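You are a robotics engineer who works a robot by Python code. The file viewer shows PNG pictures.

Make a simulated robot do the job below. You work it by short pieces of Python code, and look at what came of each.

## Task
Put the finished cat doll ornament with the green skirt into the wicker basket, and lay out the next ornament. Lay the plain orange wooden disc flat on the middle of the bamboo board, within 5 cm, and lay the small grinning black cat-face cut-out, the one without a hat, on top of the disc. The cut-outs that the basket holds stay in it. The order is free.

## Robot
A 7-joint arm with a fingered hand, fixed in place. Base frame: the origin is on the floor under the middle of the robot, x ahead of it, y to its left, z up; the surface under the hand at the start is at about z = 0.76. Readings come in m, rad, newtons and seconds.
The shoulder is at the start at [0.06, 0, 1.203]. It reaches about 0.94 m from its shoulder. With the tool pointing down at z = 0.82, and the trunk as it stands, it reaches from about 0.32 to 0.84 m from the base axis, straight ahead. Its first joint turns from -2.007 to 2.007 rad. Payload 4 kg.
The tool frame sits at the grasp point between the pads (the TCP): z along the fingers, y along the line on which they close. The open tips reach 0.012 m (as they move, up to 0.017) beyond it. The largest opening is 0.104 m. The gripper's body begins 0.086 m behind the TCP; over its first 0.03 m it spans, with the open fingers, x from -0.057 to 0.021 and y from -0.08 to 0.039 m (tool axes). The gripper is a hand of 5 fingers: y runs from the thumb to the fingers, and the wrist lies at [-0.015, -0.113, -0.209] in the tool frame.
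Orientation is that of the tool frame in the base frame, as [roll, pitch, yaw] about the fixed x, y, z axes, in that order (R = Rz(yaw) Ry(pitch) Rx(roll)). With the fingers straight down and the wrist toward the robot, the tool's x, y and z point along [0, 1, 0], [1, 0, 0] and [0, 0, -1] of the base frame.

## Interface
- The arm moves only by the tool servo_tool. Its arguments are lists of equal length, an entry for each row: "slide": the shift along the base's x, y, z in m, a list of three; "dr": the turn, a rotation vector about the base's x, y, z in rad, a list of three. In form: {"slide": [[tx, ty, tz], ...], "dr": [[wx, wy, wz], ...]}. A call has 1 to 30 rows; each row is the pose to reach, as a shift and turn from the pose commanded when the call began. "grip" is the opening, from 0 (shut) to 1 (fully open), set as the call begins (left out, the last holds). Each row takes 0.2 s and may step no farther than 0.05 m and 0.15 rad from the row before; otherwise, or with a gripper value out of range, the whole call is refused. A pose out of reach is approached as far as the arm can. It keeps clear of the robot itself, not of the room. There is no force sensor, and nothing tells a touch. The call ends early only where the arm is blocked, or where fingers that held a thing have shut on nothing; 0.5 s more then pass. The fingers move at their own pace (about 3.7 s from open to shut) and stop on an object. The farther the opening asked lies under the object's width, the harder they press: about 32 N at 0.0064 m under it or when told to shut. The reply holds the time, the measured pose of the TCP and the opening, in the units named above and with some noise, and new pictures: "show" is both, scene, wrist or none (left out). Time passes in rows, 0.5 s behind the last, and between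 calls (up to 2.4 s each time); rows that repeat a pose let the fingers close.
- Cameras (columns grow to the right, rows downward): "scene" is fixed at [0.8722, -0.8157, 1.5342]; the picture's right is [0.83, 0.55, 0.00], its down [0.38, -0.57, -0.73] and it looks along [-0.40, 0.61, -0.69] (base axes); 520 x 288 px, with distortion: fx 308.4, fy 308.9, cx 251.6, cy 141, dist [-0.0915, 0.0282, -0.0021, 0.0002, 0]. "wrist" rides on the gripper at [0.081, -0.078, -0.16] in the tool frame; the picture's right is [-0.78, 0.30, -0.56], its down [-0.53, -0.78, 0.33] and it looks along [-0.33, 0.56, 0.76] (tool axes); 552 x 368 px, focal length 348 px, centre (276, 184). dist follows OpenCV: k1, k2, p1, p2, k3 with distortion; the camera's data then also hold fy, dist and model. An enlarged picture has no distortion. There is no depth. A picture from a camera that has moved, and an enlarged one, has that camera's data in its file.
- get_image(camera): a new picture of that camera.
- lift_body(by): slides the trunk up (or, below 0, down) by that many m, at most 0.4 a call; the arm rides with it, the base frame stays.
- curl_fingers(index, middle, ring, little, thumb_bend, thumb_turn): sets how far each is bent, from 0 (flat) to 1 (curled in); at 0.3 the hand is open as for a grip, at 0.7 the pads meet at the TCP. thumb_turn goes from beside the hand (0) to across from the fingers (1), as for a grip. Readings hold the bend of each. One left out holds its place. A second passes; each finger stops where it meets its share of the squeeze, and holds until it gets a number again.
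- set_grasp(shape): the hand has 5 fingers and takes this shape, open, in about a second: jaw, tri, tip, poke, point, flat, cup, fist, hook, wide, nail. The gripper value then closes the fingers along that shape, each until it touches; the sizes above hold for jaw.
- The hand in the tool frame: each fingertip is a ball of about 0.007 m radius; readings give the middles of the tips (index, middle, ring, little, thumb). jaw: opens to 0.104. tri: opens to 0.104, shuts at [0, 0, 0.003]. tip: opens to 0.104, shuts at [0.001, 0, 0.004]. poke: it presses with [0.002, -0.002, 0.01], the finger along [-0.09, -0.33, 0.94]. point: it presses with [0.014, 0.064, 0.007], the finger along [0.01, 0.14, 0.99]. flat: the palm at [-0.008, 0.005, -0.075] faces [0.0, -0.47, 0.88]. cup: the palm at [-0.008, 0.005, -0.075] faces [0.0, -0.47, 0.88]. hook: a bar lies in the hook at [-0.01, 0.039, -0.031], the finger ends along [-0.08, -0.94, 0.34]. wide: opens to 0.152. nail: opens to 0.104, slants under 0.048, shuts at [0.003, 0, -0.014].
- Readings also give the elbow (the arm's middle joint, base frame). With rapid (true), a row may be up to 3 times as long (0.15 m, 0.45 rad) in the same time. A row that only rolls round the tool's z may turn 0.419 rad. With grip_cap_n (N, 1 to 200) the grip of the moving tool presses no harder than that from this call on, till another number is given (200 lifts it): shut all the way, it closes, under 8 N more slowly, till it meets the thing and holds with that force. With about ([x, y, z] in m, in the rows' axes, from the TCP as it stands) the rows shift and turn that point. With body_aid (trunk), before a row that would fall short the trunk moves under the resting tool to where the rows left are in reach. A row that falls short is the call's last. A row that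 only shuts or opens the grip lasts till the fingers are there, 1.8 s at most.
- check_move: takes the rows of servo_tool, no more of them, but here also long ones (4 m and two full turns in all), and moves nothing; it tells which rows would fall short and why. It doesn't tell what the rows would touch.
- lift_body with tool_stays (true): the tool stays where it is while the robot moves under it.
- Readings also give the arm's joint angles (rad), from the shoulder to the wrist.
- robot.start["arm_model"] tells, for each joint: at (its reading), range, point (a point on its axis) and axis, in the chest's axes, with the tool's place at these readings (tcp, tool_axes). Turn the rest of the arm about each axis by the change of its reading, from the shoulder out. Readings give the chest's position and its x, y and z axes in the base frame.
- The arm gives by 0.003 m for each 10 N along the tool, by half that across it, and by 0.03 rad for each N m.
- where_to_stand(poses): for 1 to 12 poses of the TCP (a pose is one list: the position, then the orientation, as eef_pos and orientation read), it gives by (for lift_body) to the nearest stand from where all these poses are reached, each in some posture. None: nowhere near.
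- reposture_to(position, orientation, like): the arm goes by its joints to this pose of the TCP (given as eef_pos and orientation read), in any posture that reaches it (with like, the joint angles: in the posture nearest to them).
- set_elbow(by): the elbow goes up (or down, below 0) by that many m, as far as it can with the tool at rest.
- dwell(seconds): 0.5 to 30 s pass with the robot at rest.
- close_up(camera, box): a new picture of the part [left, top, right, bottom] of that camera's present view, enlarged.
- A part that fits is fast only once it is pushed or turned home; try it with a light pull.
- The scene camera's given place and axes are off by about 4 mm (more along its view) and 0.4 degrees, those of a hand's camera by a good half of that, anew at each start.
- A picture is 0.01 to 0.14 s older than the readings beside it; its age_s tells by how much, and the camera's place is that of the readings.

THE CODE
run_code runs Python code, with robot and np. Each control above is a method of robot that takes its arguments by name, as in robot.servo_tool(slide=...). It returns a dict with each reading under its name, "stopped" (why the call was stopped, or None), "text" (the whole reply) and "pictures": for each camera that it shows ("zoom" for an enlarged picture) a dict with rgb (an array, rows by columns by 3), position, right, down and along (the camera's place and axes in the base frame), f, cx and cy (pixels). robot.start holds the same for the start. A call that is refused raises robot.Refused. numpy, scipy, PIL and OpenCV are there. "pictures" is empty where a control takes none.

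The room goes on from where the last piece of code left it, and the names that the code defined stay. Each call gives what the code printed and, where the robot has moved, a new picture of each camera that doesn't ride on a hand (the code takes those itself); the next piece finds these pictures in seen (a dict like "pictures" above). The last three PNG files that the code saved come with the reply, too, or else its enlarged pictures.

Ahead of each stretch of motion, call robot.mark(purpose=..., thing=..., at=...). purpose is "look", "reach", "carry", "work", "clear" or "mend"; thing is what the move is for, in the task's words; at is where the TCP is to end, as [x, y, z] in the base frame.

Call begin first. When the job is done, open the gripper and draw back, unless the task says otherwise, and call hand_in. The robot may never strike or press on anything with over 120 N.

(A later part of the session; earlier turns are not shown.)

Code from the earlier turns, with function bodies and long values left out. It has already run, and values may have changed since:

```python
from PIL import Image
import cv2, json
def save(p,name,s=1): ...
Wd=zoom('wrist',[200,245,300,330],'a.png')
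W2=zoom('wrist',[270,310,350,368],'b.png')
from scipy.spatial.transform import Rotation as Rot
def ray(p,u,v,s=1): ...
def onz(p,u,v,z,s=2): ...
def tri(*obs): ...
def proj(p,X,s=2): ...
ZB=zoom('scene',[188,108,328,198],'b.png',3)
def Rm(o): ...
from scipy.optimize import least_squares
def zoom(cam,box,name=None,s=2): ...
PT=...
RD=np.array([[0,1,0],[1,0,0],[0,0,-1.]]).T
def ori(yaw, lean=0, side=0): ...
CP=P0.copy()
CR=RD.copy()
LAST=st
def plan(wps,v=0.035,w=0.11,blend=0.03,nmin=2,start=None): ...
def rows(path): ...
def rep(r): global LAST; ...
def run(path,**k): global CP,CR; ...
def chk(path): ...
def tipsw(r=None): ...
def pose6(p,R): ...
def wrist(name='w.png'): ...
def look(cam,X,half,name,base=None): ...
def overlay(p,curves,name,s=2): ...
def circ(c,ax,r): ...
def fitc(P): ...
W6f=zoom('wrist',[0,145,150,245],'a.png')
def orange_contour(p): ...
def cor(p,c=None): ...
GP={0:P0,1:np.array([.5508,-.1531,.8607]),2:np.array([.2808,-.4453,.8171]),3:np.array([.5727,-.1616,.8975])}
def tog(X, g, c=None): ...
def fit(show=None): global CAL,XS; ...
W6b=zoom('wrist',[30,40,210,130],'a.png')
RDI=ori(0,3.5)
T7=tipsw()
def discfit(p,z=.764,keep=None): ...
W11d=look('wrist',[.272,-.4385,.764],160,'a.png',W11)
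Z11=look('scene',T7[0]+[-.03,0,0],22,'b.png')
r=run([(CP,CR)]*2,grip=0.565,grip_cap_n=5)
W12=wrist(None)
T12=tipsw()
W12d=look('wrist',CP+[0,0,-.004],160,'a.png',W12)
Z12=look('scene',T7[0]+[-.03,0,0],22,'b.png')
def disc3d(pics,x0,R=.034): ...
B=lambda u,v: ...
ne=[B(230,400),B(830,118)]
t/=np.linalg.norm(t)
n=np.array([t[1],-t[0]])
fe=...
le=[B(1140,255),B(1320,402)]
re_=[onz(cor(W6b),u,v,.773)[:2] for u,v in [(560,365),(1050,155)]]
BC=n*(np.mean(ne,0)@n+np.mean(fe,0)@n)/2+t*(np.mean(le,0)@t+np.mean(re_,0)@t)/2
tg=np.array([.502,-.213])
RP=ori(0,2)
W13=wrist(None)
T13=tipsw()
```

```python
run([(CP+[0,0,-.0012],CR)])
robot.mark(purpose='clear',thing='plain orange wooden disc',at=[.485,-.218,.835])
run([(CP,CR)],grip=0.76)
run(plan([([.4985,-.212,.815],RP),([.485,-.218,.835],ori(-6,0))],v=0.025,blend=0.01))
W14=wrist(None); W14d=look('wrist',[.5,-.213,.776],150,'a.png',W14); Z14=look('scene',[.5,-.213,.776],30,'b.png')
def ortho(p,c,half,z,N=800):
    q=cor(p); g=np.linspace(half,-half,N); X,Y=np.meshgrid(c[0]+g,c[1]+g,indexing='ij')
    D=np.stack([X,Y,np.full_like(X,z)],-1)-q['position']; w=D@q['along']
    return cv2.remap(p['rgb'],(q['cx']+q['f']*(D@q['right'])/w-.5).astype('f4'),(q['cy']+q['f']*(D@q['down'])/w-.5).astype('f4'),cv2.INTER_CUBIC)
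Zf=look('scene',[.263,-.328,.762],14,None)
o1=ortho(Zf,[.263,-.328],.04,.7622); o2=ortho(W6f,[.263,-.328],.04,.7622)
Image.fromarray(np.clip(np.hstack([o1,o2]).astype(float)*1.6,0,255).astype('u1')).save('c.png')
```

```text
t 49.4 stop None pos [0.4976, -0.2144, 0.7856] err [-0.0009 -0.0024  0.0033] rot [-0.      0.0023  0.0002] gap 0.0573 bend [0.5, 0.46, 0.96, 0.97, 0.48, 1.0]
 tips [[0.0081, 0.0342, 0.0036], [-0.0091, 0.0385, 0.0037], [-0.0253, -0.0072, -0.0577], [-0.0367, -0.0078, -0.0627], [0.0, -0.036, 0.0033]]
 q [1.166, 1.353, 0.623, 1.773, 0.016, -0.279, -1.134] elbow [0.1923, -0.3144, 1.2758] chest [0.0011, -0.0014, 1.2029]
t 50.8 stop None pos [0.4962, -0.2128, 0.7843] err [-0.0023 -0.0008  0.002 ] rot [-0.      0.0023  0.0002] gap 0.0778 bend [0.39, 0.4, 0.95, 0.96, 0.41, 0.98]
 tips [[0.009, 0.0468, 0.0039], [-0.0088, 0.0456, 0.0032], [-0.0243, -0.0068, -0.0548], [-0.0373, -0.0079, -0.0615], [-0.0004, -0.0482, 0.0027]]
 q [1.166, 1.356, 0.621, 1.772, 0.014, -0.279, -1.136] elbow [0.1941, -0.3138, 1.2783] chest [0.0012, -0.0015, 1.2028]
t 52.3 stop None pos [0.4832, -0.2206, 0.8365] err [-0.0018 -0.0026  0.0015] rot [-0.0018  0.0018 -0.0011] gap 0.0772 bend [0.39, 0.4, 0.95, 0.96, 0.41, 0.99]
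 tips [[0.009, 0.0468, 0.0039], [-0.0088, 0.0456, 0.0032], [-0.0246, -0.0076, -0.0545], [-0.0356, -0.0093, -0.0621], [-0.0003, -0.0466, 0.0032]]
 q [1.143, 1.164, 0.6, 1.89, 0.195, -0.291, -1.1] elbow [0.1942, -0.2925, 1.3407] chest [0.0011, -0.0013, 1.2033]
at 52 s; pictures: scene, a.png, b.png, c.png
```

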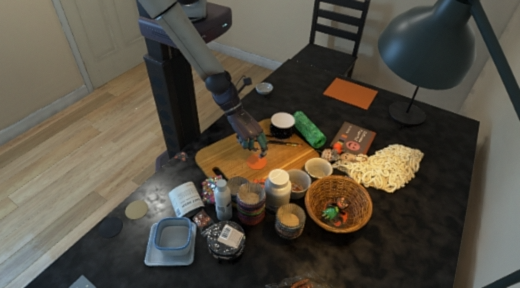

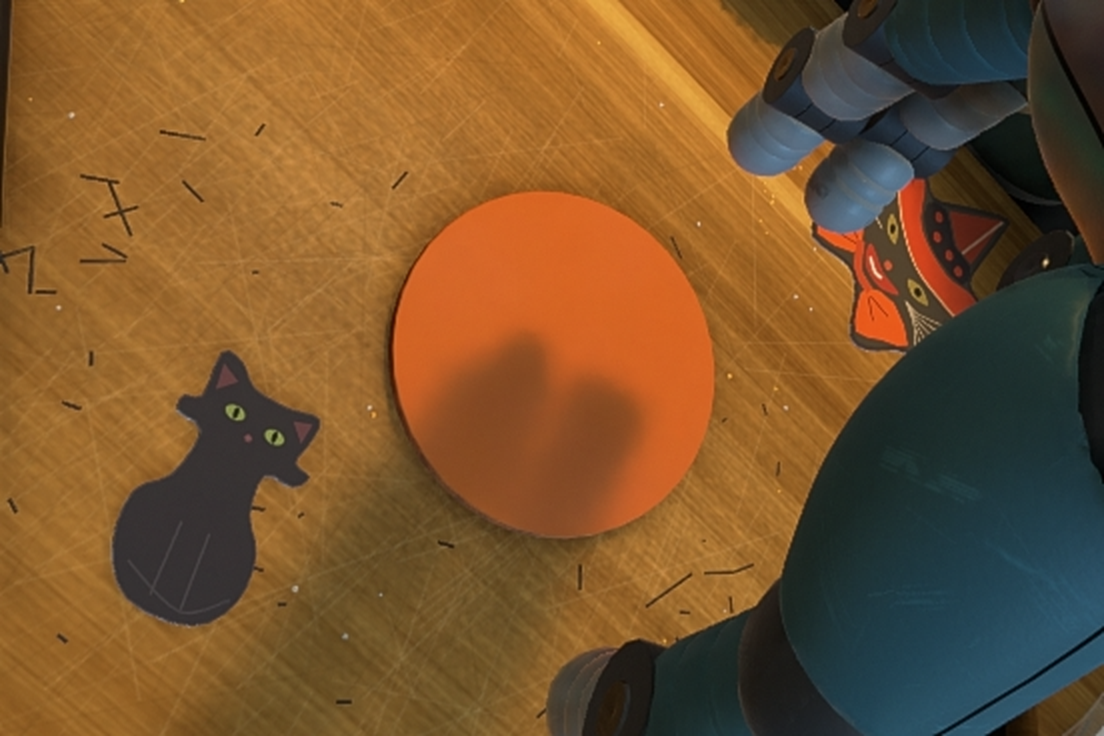

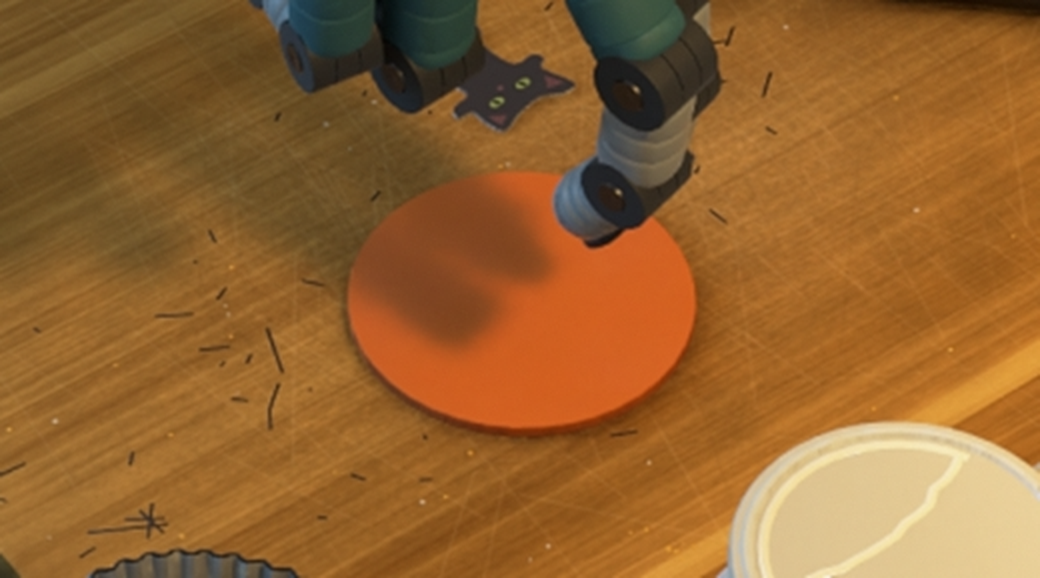

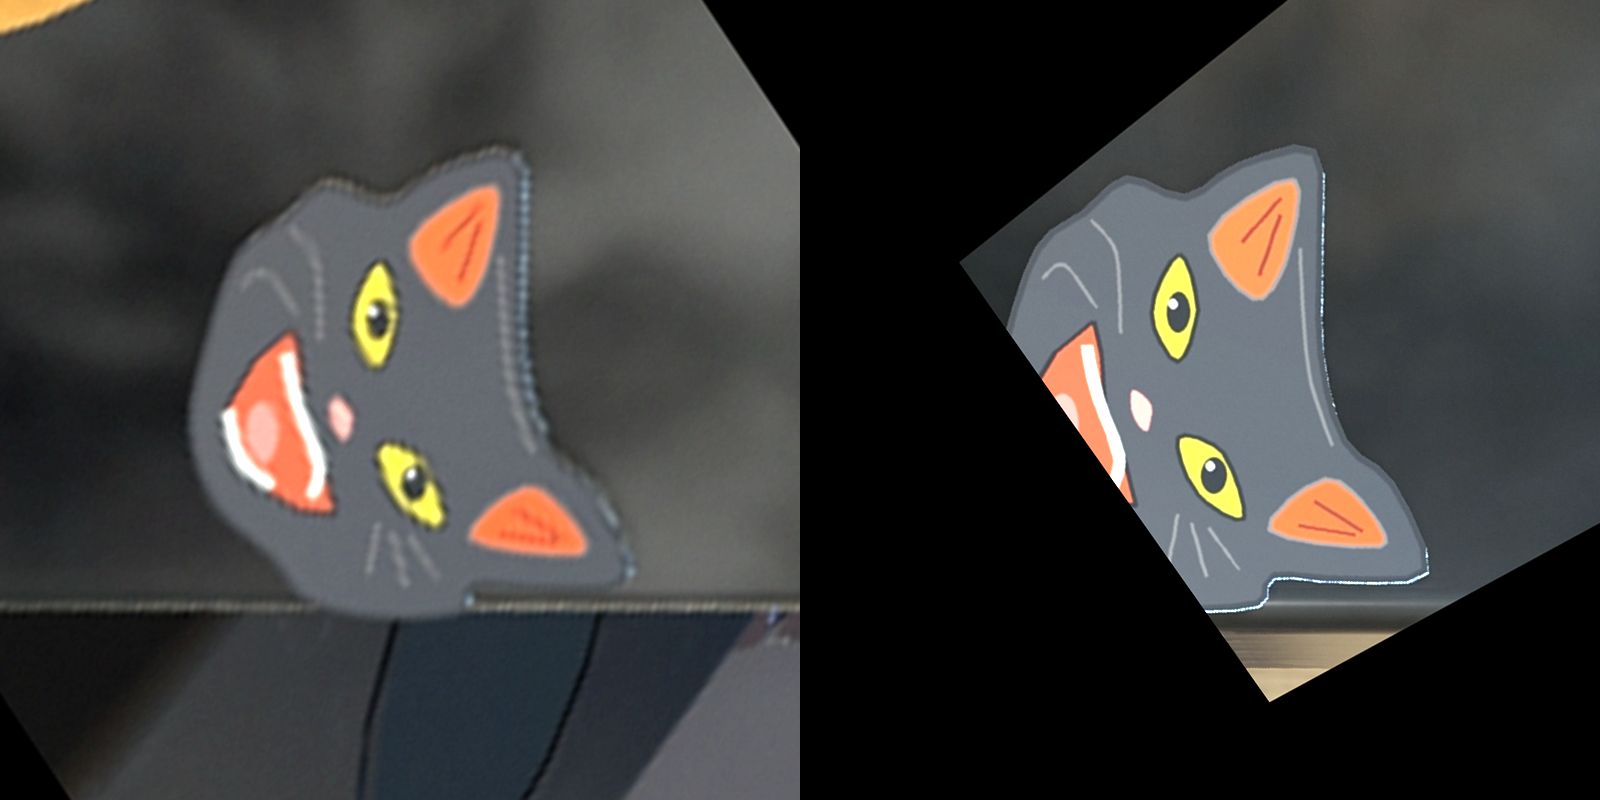

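```python
DC=fitc([onz(cor(W14d),u,v,.7762) for u,v in [(540,191),(620,213),(690,285),(714,380),(680,470),(560,536),(450,490),(395,350),(430,245)]]); print(DC,np.linalg.norm(DC[0]-BC))
RF=ori(-84)
pf=np.array([.2623+.002,-.324+.0012])
path=plan([([.36,-.28,.84],ori(-50)),([pf[0],pf[1],.825],RF),([pf[0],pf[1],.782],RF)],v=0.035,w=0.13,blend=0.025)
c=robot.check_move(**rows(path+[(np.array([pf[0],pf[1],.752]),RF)]))['text']; print(c)
if c.startswith('every'):
    robot.mark(purpose='reach',thing='small grinning black cat-face cut-out without a hat',at=[.2623,-.324,.758])
    rep(robot.set_grasp(shape='nail'))
    run(path,grip=0.42,grip_cap_n=200)
    W15=wrist(None); T15=tipsw(); W15d=look('wrist',[.2623,-.324,.772],120,'a.png',W15); Z15=look('scene',[.2623,-.324,.78],22,'b.png')
    print(T15[[0,4]],[proj(cor(W15d),t) for t in T15[[0,4]]],[proj(cor(Z15),t) for t in T15[[0,4]]])
```

```text
(array([ 0.5032, -0.2145]), np.float64(0.033677327793237066), np.float64(0.0009280195968160709)) 0.02644608637833724
every row is in reach
fingertips at the last pose, as now bent (base frame): [[0.276, -0.37, 0.749], [0.258, -0.371, 0.749], [0.237, -0.319, 0.808], [0.226, -0.319, 0.815], [0.258, -0.277, 0.75]]
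t 53.2 stop None pos [0.4833, -0.2206, 0.8365] err [-0.0017 -0.0026  0.0015] rot [-0.0017  0.0028  0.0009] gap 0.0967 bend [0.31, 0.92, 0.95, 0.96, 0.3, 0.97]
 tips [[0.0009, 0.0577, 0.002], [-0.0091, -0.0045, -0.0467], [-0.0246, -0.0076, -0.0545], [-0.0356, -0.0093, -0.0621], [-0.0004, -0.06, 0.0018]]
 q [1.141, 1.162, 0.6, 1.89, 0.197, -0.29, -1.1] elbow [0.1944, -0.2901, 1.3419] chest [0.0012, -0.0014, 1.2033]
t 57.4 stop None pos [0.262, -0.3239, 0.7826] err [-0.0023 -0.0011  0.0006] rot [ 0.0075  0.0018 -0.0047] gap 0.0433 bend [0.62, 0.93, 0.95, 0.96, 0.4, 1.0]
 tips [[0.0005, 0.029, -0.0141], [-0.0083, -0.0036, -0.0461], [-0.0247, -0.0069, -0.0552], [-0.0374, -0.0078, -0.0623], [0.0015, -0.0303, -0.015]]
 q [1.45, 1.319, 0.515, 2.101, 0.567, -1.051, -0.506] elbow [0.0993, -0.3382, 1.2908] chest [0.0, -0.0019, 1.2043]
[[ 0.2654 -0.3528  0.7965]
 [ 0.2605 -0.2937  0.7978]] [array([728.4085, 126.9383]), array([568.1293, 573.2264])] [array([383.1892, 334.9021]), array([636.0194,  78.3319])]
at 57 s; pictures: scene, a.png, b.png
```

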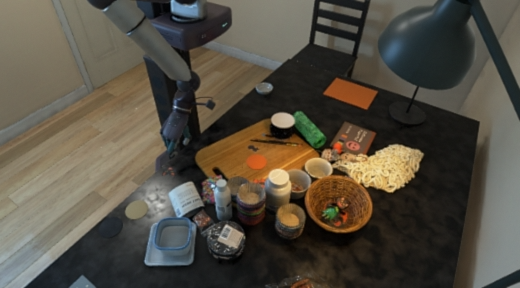

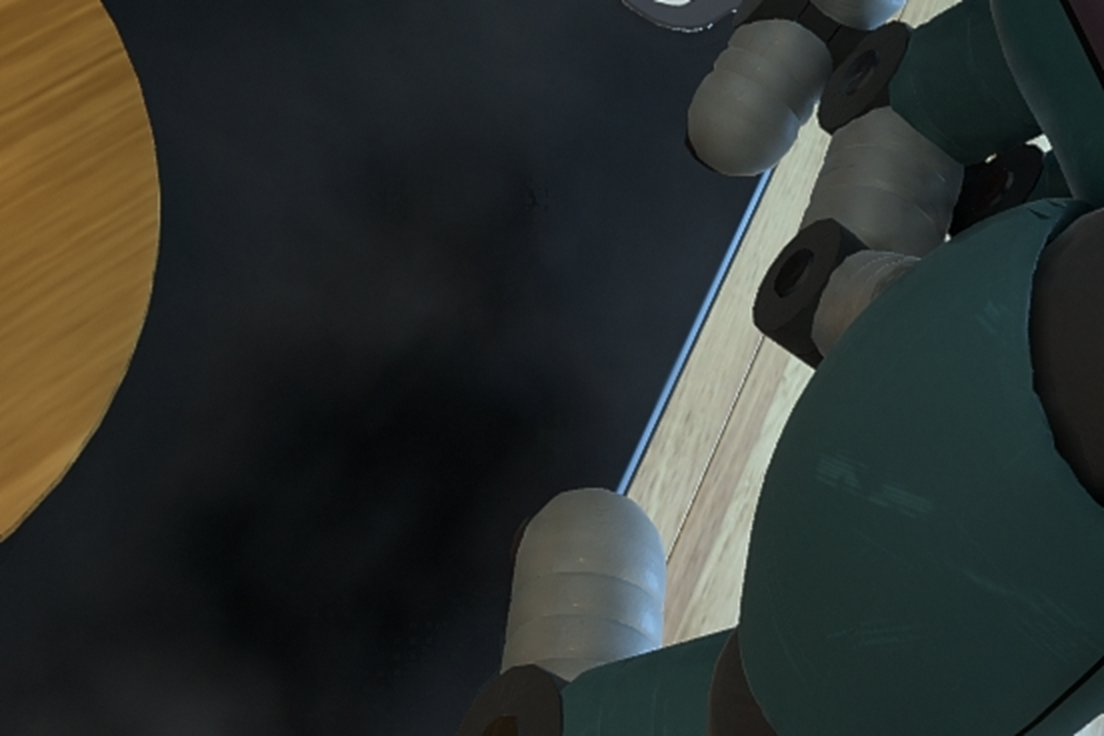

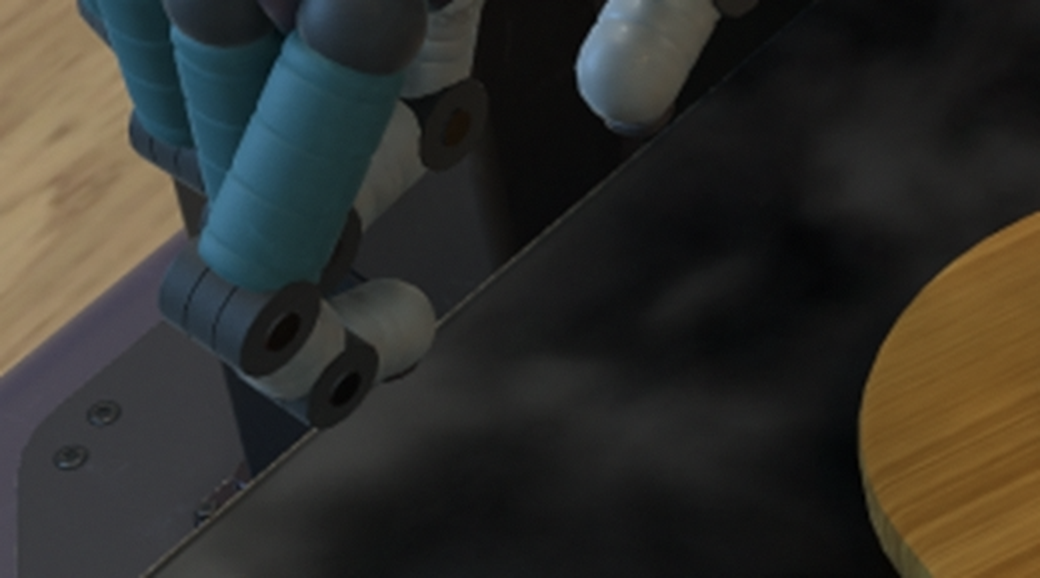

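```python
save(W15,'a.png',2)
Z16=look('scene',[.27,-.39,.762],40,'b.png')
W15f=look('wrist',[.27,-.41,.762],70,'c.png',W15)
print([(p,Rot.from_matrix(r@RD.T).as_rotvec()) for p,r in path])
print(LAST['text'])
```

```text
[(array([ 0.4781, -0.2214,  0.8353]), array([ 0.   ,  0.   , -0.147])), (array([ 0.4644, -0.2282,  0.8358]), array([ 0.    ,  0.    , -0.2315])), (array([ 0.4437, -0.2385,  0.8367]), array([ 0.    ,  0.    , -0.3582])), (array([ 0.4231, -0.2487,  0.8375]), array([ 0.   ,  0.   , -0.485])), (array([ 0.4025, -0.2589,  0.8383]), array([ 0.    ,  0.    , -0.6117])), (array([ 0.3818, -0.2692,  0.8391]), array([ 0.    ,  0.    , -0.7385])), (array([ 0.3612, -0.2792,  0.8393]), array([ 0.    ,  0.    , -0.8653])), (array([ 0.3408, -0.2886,  0.837 ]), array([ 0.   ,  0.   , -0.992])), (array([ 0.3203, -0.2978,  0.8338]), array([ 0.    ,  0.    , -1.1188])), (array([ 0.2999, -0.3069,  0.8306]), array([ 0.    ,  0.    , -1.2455])), (array([ 0.2794, -0.316 ,  0.8274]), array([ 0.    ,  0.    , -1.3723])), (array([ 0.266 , -0.322 ,  0.8135]), array([ 0.    ,  0.    , -1.4554])), (array([ 0.2643, -0.3228,  0.7934]), array([ 0.    ,  0.    , -1.4661])), (array([ 0.2643, -0.3228,  0.782 ]), array([ 0.    ,  0.    , -1.4661]))]
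clock: 57.4
eef_pos: [0.262, -0.3239, 0.7826]
orientation: [-3.134, 0.001, 0.1]
finger_gap: 0.0433
shape: nail
bend: [0.62, 0.93, 0.95, 0.96, 0.4, 1.0]
fingertips: [[0.0005, 0.029, -0.0141], [-0.0083, -0.0036, -0.0461], [-0.0247, -0.0069, -0.0552], [-0.0374, -0.0078, -0.0623], [0.0015, -0.0303, -0.015]]
joint angles: [1.45, 1.319, 0.515, 2.101, 0.567, -1.051, -0.506]
elbow: [0.0993, -0.3382, 1.2908]
joints allow a turn about the tool's z of: [5.411, -1.396]
trunk travel left (down, up): [-0.783, 0.207]
chest position: [0.0, -0.0019, 1.2043]
chest axes: [[1.0, 0.0, -0.0005], [0.0, 1.0, 0.0009], [0.0005, -0.0009, 1.0]]
at 57 s; pictures: a.png, b.png, c.png
```

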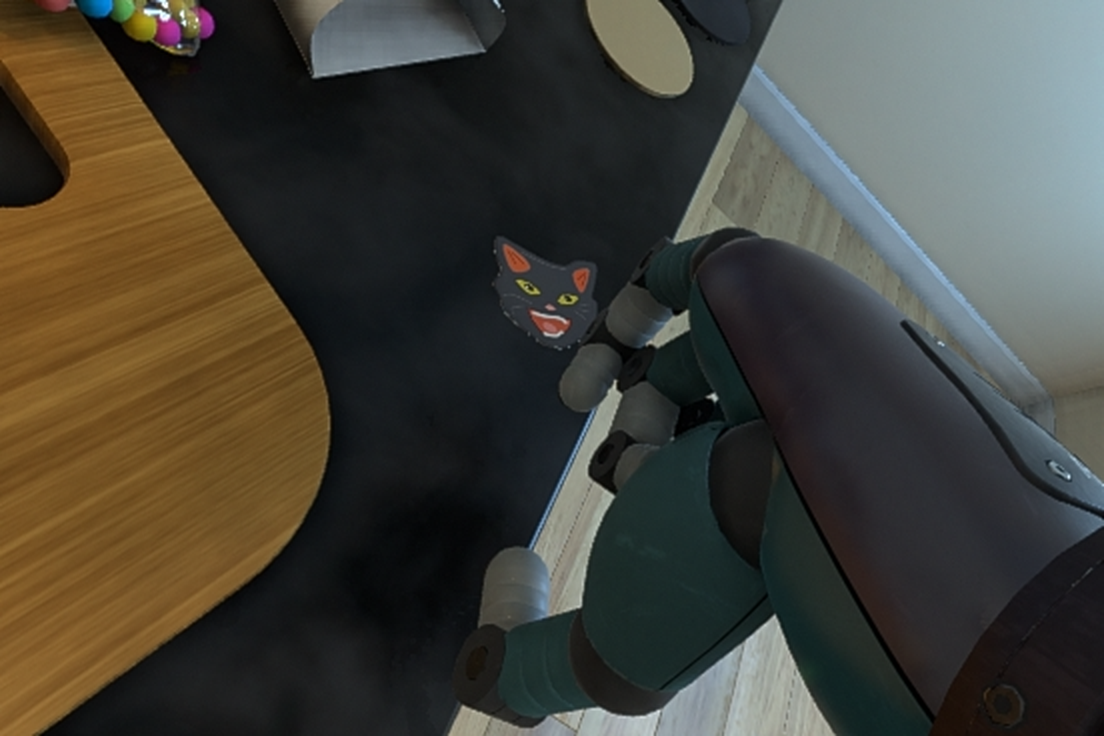

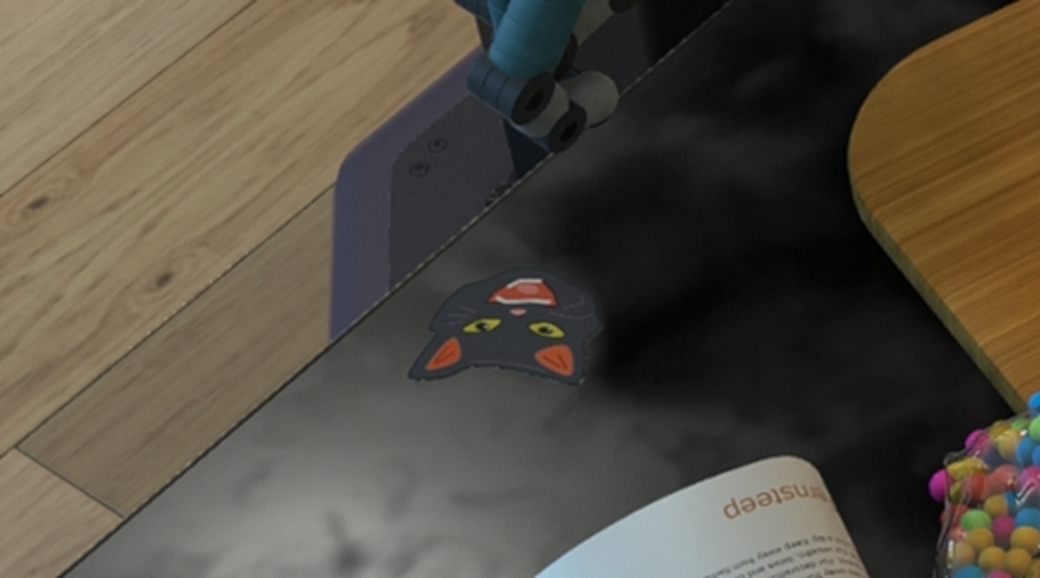

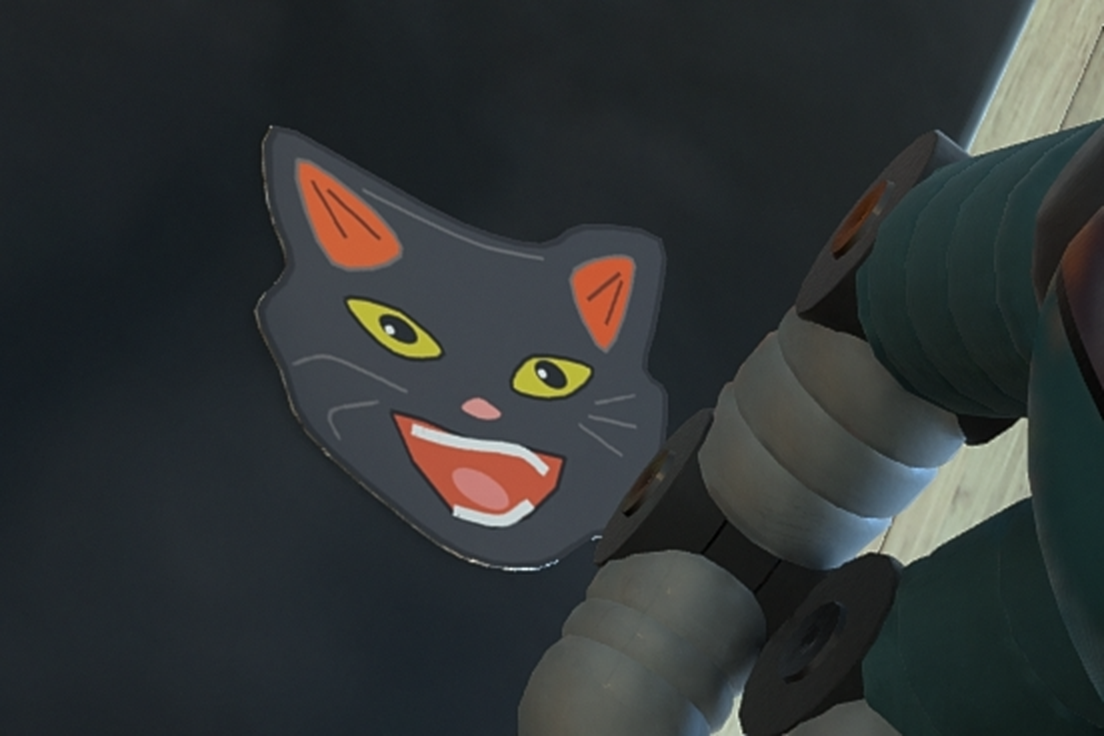

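```python
GP[4]=np.array(LAST['eef_pos'])
for p in (W15,W15d,W15f): p['g']=4
Z16f=look('scene',[.275,-.405,.762],14,None)
for n,a,b in [('e1',(547,329),(396,329)),('e2',(482,326),(549,375)),('n',(517,312),(481,409))]:
    PT['g'+n]=[(Z16,*a,2),(W15f,*b,2)]; print(n,tri((cor(Z16),*a,2),(cor(W15f),*b,2)),onz(cor(W15f),*b,.7622),onz(cor(Z16),*a,.7622))
print('tips',tri((cor(Z15),397,321,2),(cor(W15d),742,122,2)),tri((cor(Z15),624,76,2),(cor(W15d),592,562,2)),T15[[0,4]])
print('tips in wrist',onz(cor(W15d),742,122,T15[0][2]),onz(cor(W15d),592,562,T15[4][2]))
print('dip',tri((cor(Z15),347,385,2),(cor(W15f),648,483,2)),'nail idx',tri((cor(Z15),415,370,2),(cor(W15d),686,145,2)))
cF=[.277,-.405]
o1=ortho(Z16f,cF,.04,.7622); o2=ortho(W15f,cF,.04,.7622)
Image.fromarray(np.clip(np.hstack([o1,o2]).astype(float)*1.6,0,255).astype('u1')).save('c.png')
```

```text
e1 (array([ 0.2859, -0.3989,  0.7637]), [0.0007, 0.0007]) [ 0.2849 -0.4007  0.7622] [ 0.2856 -0.398   0.7622]
e2 (array([ 0.271 , -0.4073,  0.7635]), [0.0006, 0.0006]) [ 0.27   -0.4089  0.7622] [ 0.2707 -0.4066  0.7622]
n (array([ 0.2751, -0.3987,  0.7634]), [0.0006, 0.0006]) [ 0.2742 -0.4001  0.7622] [ 0.2749 -0.3981  0.7622]
tips (array([ 0.2665, -0.3516,  0.7998]), [0.001, 0.001]) (array([ 0.2596, -0.2954,  0.7994]), [0.0003, 0.0003]) [[ 0.2654 -0.3528  0.7965]
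 [ 0.2605 -0.2937  0.7978]]
tips in wrist [ 0.264  -0.3548  0.7965] [ 0.2585 -0.2962  0.7978]
dip (array([ 0.2738, -0.3678,  0.8044]), [0.0006, 0.0006]) nail idx (array([ 0.2674, -0.3511,  0.7895]), [0.0008, 0.0008])
at 57 s; pictures: c.png
```

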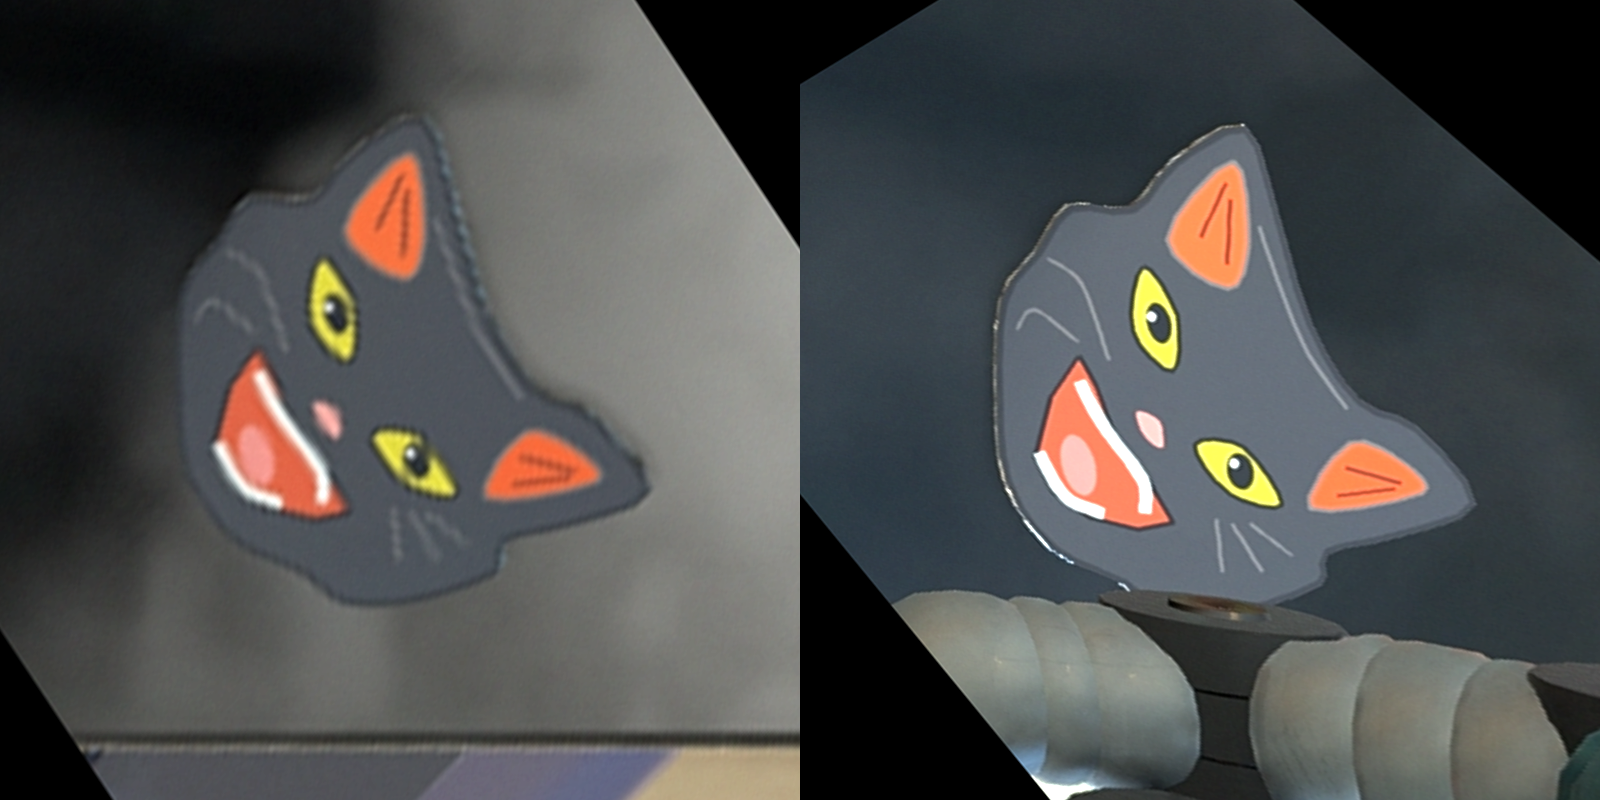

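```python
robot.mark(purpose='reach',thing='small grinning black cat-face cut-out without a hat',at=[.275,-.4018,.755])
RF=ori(-67); pf=np.array([.2772,-.4006])
run(plan([([pf[0],pf[1],.778],RF),([pf[0],pf[1],.7585],RF)],v=0.022,blend=0.01))
W17=wrist(None); T17=tipsw(); W17d=look('wrist',[.276,-.399,.766],110,'a.png',W17); Z17=look('scene',[.276,-.401,.768],19,'b.png')
print(T17[[0,4]])
```

```text
t 59.1 stop None pos [0.2756, -0.4018, 0.7594] err [-0.0016 -0.0012  0.0009] rot [ 0.0044  0.004  -0.0014] gap 0.0433 bend [0.62, 0.93, 0.95, 0.96, 0.4, 1.0]
 tips [[0.0005, 0.029, -0.0141], [-0.0083, -0.0036, -0.0461], [-0.0247, -0.0069, -0.0552], [-0.0374, -0.0078, -0.0623], [0.0015, -0.0303, -0.015]]
 q [1.508, 1.319, 0.428, 1.878, 0.318, -0.698, -0.674] elbow [0.0819, -0.337, 1.2887] chest [0.0015, -0.0016, 1.2032]
[[ 0.2874 -0.4284  0.7733]
 [ 0.2652 -0.3734  0.7746]]
at 59 s; pictures: scene, a.png, b.png
```

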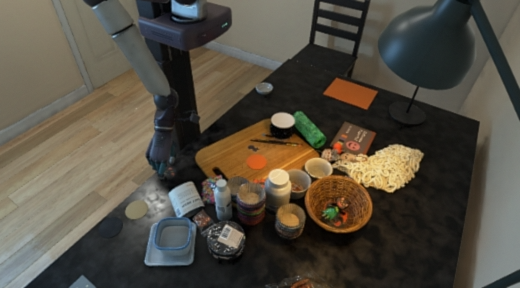

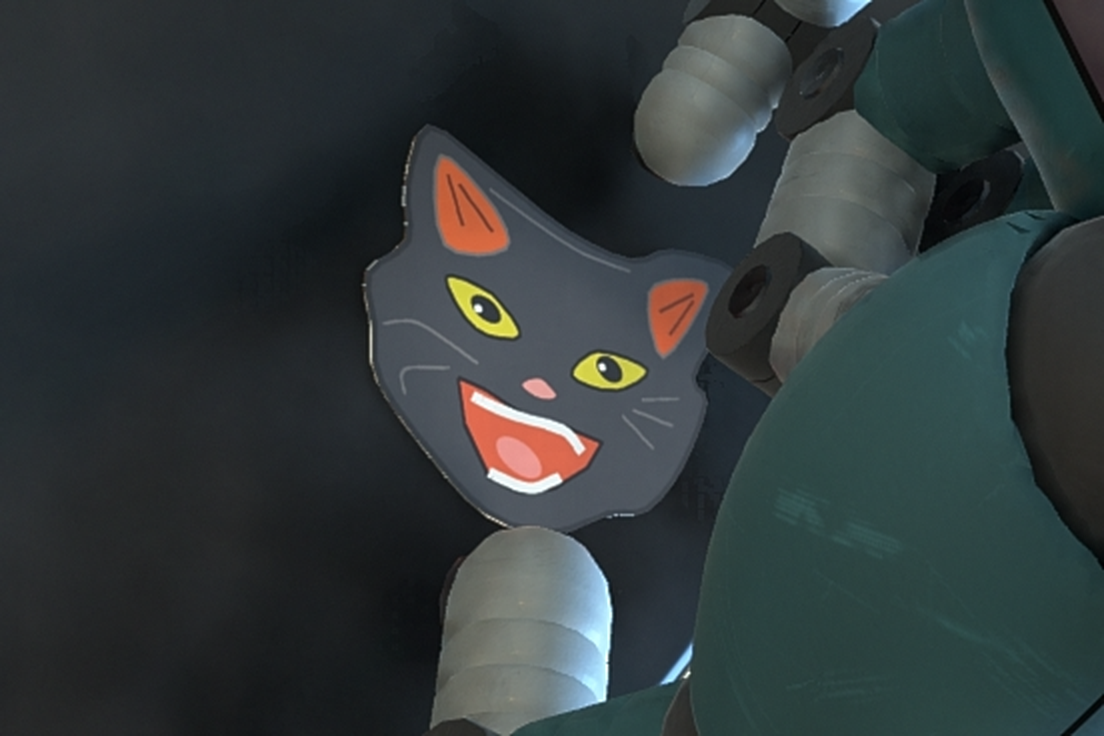

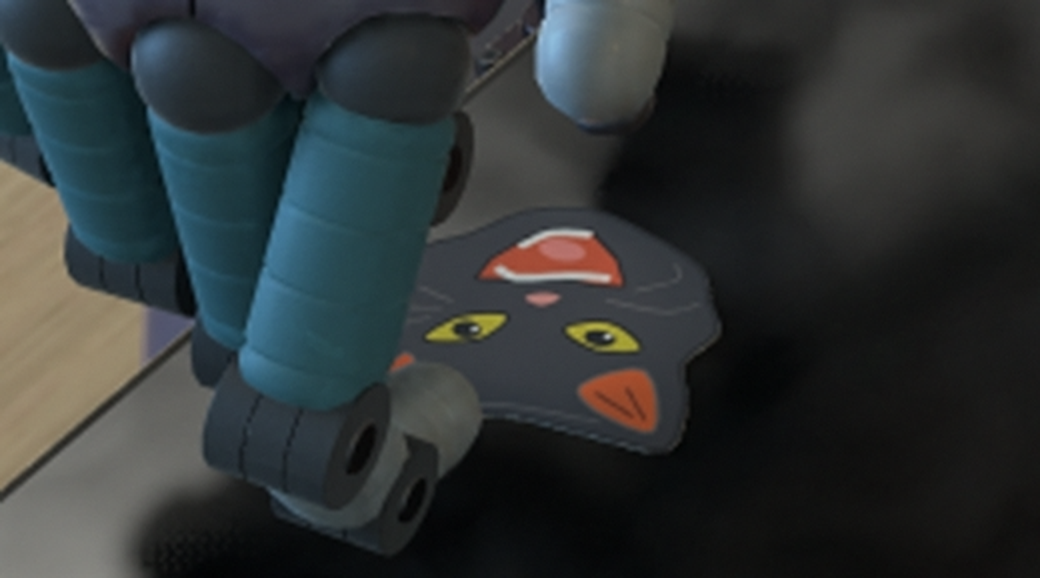

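```python
F=[tri((cor(Z17),*a,2),(cor(W17d),*b,2)) for a,b in [((600,337),(485,308)),((467,329),(609,370)),((542,299),(539,388))]]; print(F)
I=tri((cor(Z17),428,415,2),(cor(W17d),695,127,2)); Th=tri((cor(Z17),597,66,2),(cor(W17d),530,606,2)); print(I,Th)
zf=np.mean([f[0][2] for f in F])
o2=ortho(W17d,cF,.04,zf).copy()
px=lambda X:(int(400-(X[1]-cF[1])*1e4),int(400-(X[0]-cF[0])*1e4))
cv2.line(o2,px(I[0]),px(Th[0]),(255,0,255),1); cv2.circle(o2,px(I[0]),66,(255,0,255)); cv2.circle(o2,px(Th[0]),77,(255,0,255))
cv2.line(o2,px(T17[0]),px(T17[4]),(0,255,255),1)
Image.fromarray(o2).save('a.png'); print(zf,I[0][2]-zf,Th[0][2]-zf)
W17e=zoom('wrist',[200,200,292,262],'b.png')
```

```text
[(array([ 0.2855, -0.3988,  0.7627]), [0.0003, 0.0003]), (array([ 0.2706, -0.4068,  0.7625]), [0.0003, 0.0003]), (array([ 0.275 , -0.3981,  0.7625]), [0.0003, 0.0003])]
(array([ 0.2867, -0.4265,  0.7761]), [0.0007, 0.0007]) (array([ 0.2644, -0.3739,  0.7769]), [0.0002, 0.0002])
0.7625790047707738 0.013519694205688104 0.014351216348607476
at 59 s; pictures: a.png, b.png
```

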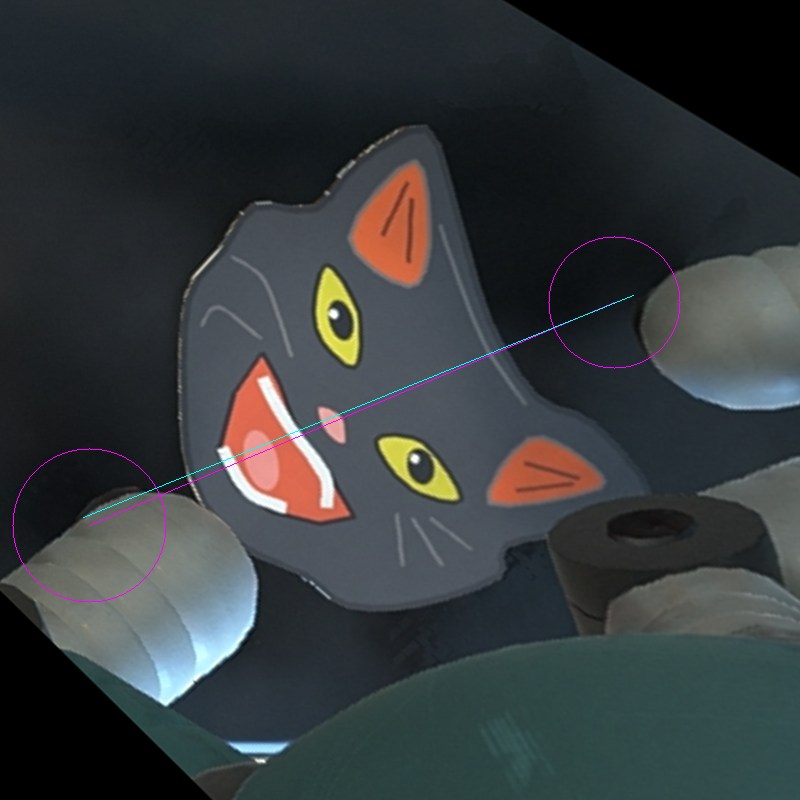

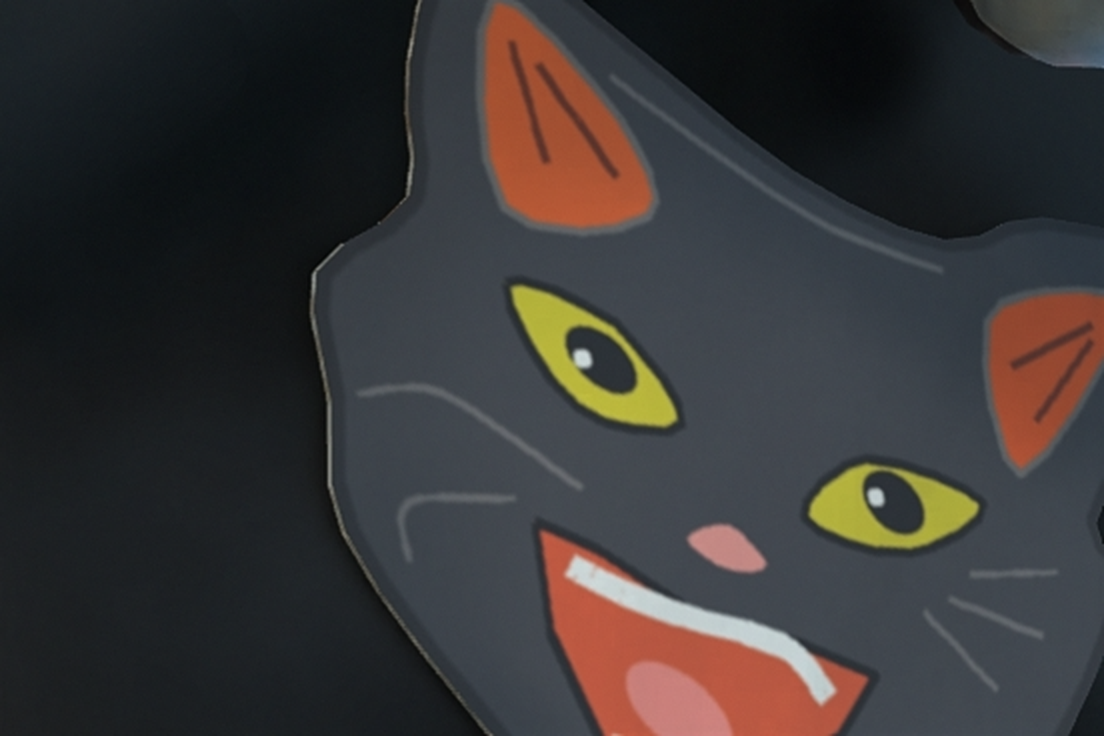

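```python
run([(np.array([pf[0],pf[1]-.0003,z]),RF) for z in (.754,.751)])
r=run([(CP,CR)],grip=0,grip_cap_n=5)
W18=wrist(None); T18=tipsw(); W18d=look('wrist',[.276,-.399,.766],110,'a.png',W18); Z18=look('scene',[.276,-.401,.768],19,'b.png')
print(T18[[0,4]])
```

```text
t 59.8 stop None pos [0.2757, -0.4051, 0.7527] err [-0.0015 -0.0042  0.0017] rot [ 0.0002  0.0012 -0.0034] gap 0.0433 bend [0.63, 0.93, 0.95, 0.96, 0.4, 1.0]
 tips [[0.0005, 0.029, -0.0141], [-0.0083, -0.0036, -0.0461], [-0.0247, -0.0069, -0.0552], [-0.0374, -0.0078, -0.0623], [0.0015, -0.0303, -0.015]]
 q [1.518, 1.347, 0.436, 1.861, 0.309, -0.709, -0.686] elbow [0.0767, -0.3382, 1.2808] chest [0.0013, -0.002, 1.2055]
t 62.5 stop None pos [0.2756, -0.4014, 0.753] err [-0.0016 -0.0005  0.002 ] rot [ 0.0016  0.0029 -0.0004] gap 0.0108 bend [0.77, 0.97, 0.98, 1.0, 0.5, 1.0]
 tips [[0.0044, 0.0021, -0.0153], [-0.0104, -0.0043, -0.0527], [-0.025, -0.0072, -0.0599], [-0.0365, -0.0083, -0.0667], [0.0021, -0.0212, -0.0164]]
 q [1.518, 1.349, 0.435, 1.861, 0.309, -0.709, -0.686] elbow [0.0779, -0.3437, 1.2829] chest [0.0014, -0.002, 1.2054]
[[ 0.2805 -0.4016  0.7683]
 [ 0.2693 -0.3811  0.7695]]
at 63 s; pictures: scene, a.png, b.png
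```

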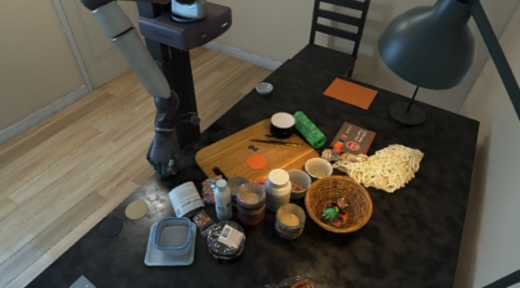

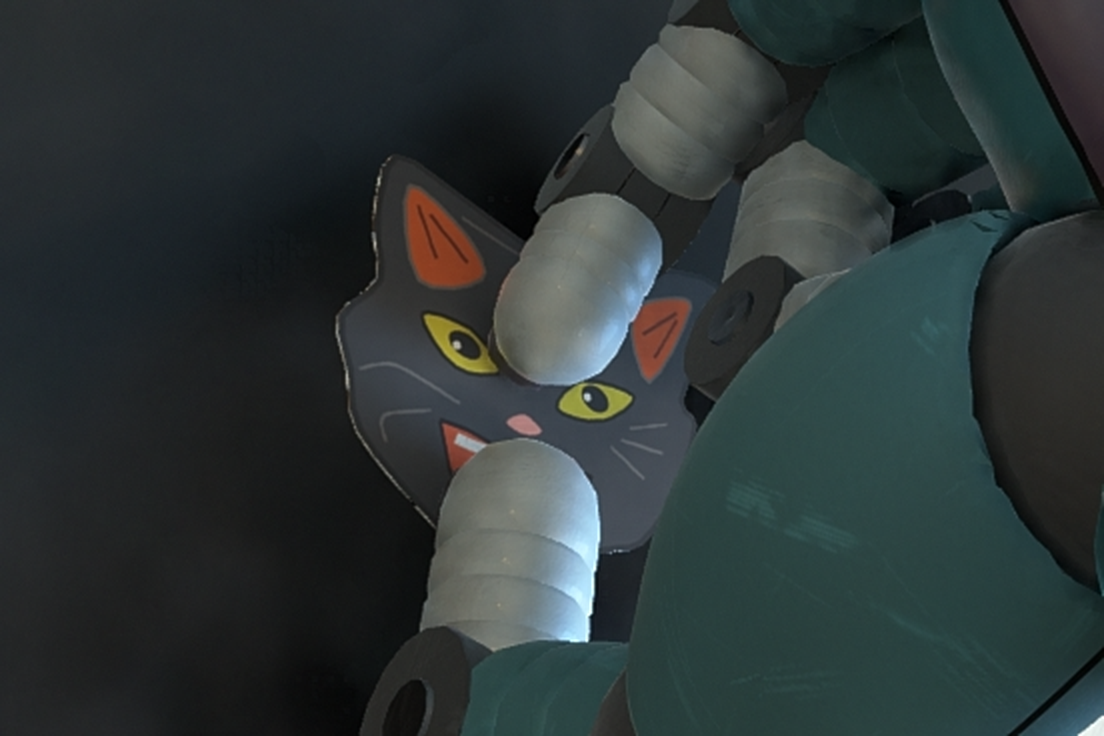

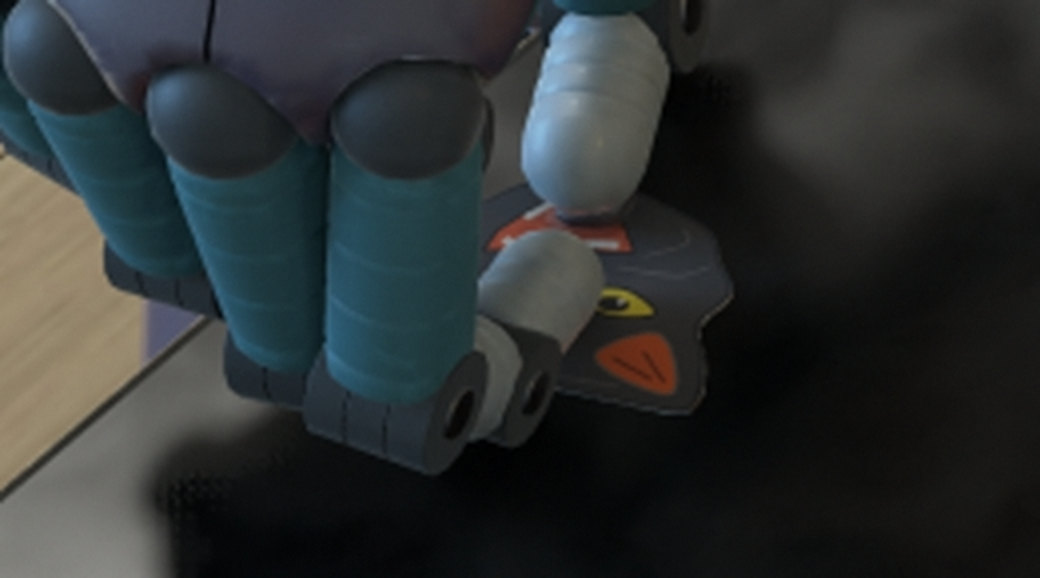

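```python
Z18b=look('scene',[.274,-.392,.766],11,'a.png')
print('eye',tri((cor(Z18),615,301,2),(cor(W18d),463,344,2)),'ear tip',tri((cor(Z18),675,395,2),(cor(W18d),410,185,2)),'ref',tri((cor(Z17),655,433,2),(cor(W17d),441,155,2)))
I=tri((cor(Z18),553,283,2),(cor(W18d),558,322,2)); Th=tri((cor(Z18),583,152,2),(cor(W18d),519,518,2)); print(I,Th)
print('dip',tri((cor(Z18),537,393,2),(cor(W18d),573,153,2)))
o2=ortho(W18d,cF,.04,zf).copy()
cv2.line(o2,px(I[0]),px(Th[0]),(255,0,255),1); cv2.circle(o2,px(I[0]),66,(255,0,255)); cv2.circle(o2,px(Th[0]),77,(255,0,255))
Image.fromarray(o2).save('b.png')
for z in (.7615,.7635,.7655): print('thumb nail',[onz(cor(Z18),u,v,z) for u,v in [(565,222),(612,223)]])
```

```text
eye (array([ 0.2839, -0.3938,  0.7635]), [0.0, 0.0]) ear tip (array([ 0.3001, -0.4007,  0.763 ]), [0.0002, 0.0002]) ref (array([ 0.3015, -0.4063,  0.7624]), [0.0006, 0.0006])
(array([ 0.2804, -0.3998,  0.7705]), [0.0003, 0.0003]) (array([ 0.2692, -0.3822,  0.7712]), [0.0002, 0.0002])
dip (array([ 0.2921, -0.4142,  0.7713]), [0.0002, 0.0002])
thumb nail [array([ 0.2678, -0.3866,  0.7615]), array([ 0.2728, -0.3835,  0.7615])]
thumb nail [array([ 0.2694, -0.3877,  0.7635]), array([ 0.2744, -0.3846,  0.7635])]
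thumb nail [array([ 0.2709, -0.3888,  0.7655]), array([ 0.2759, -0.3857,  0.7655])]
at 63 s; pictures: a.png, b.png
```

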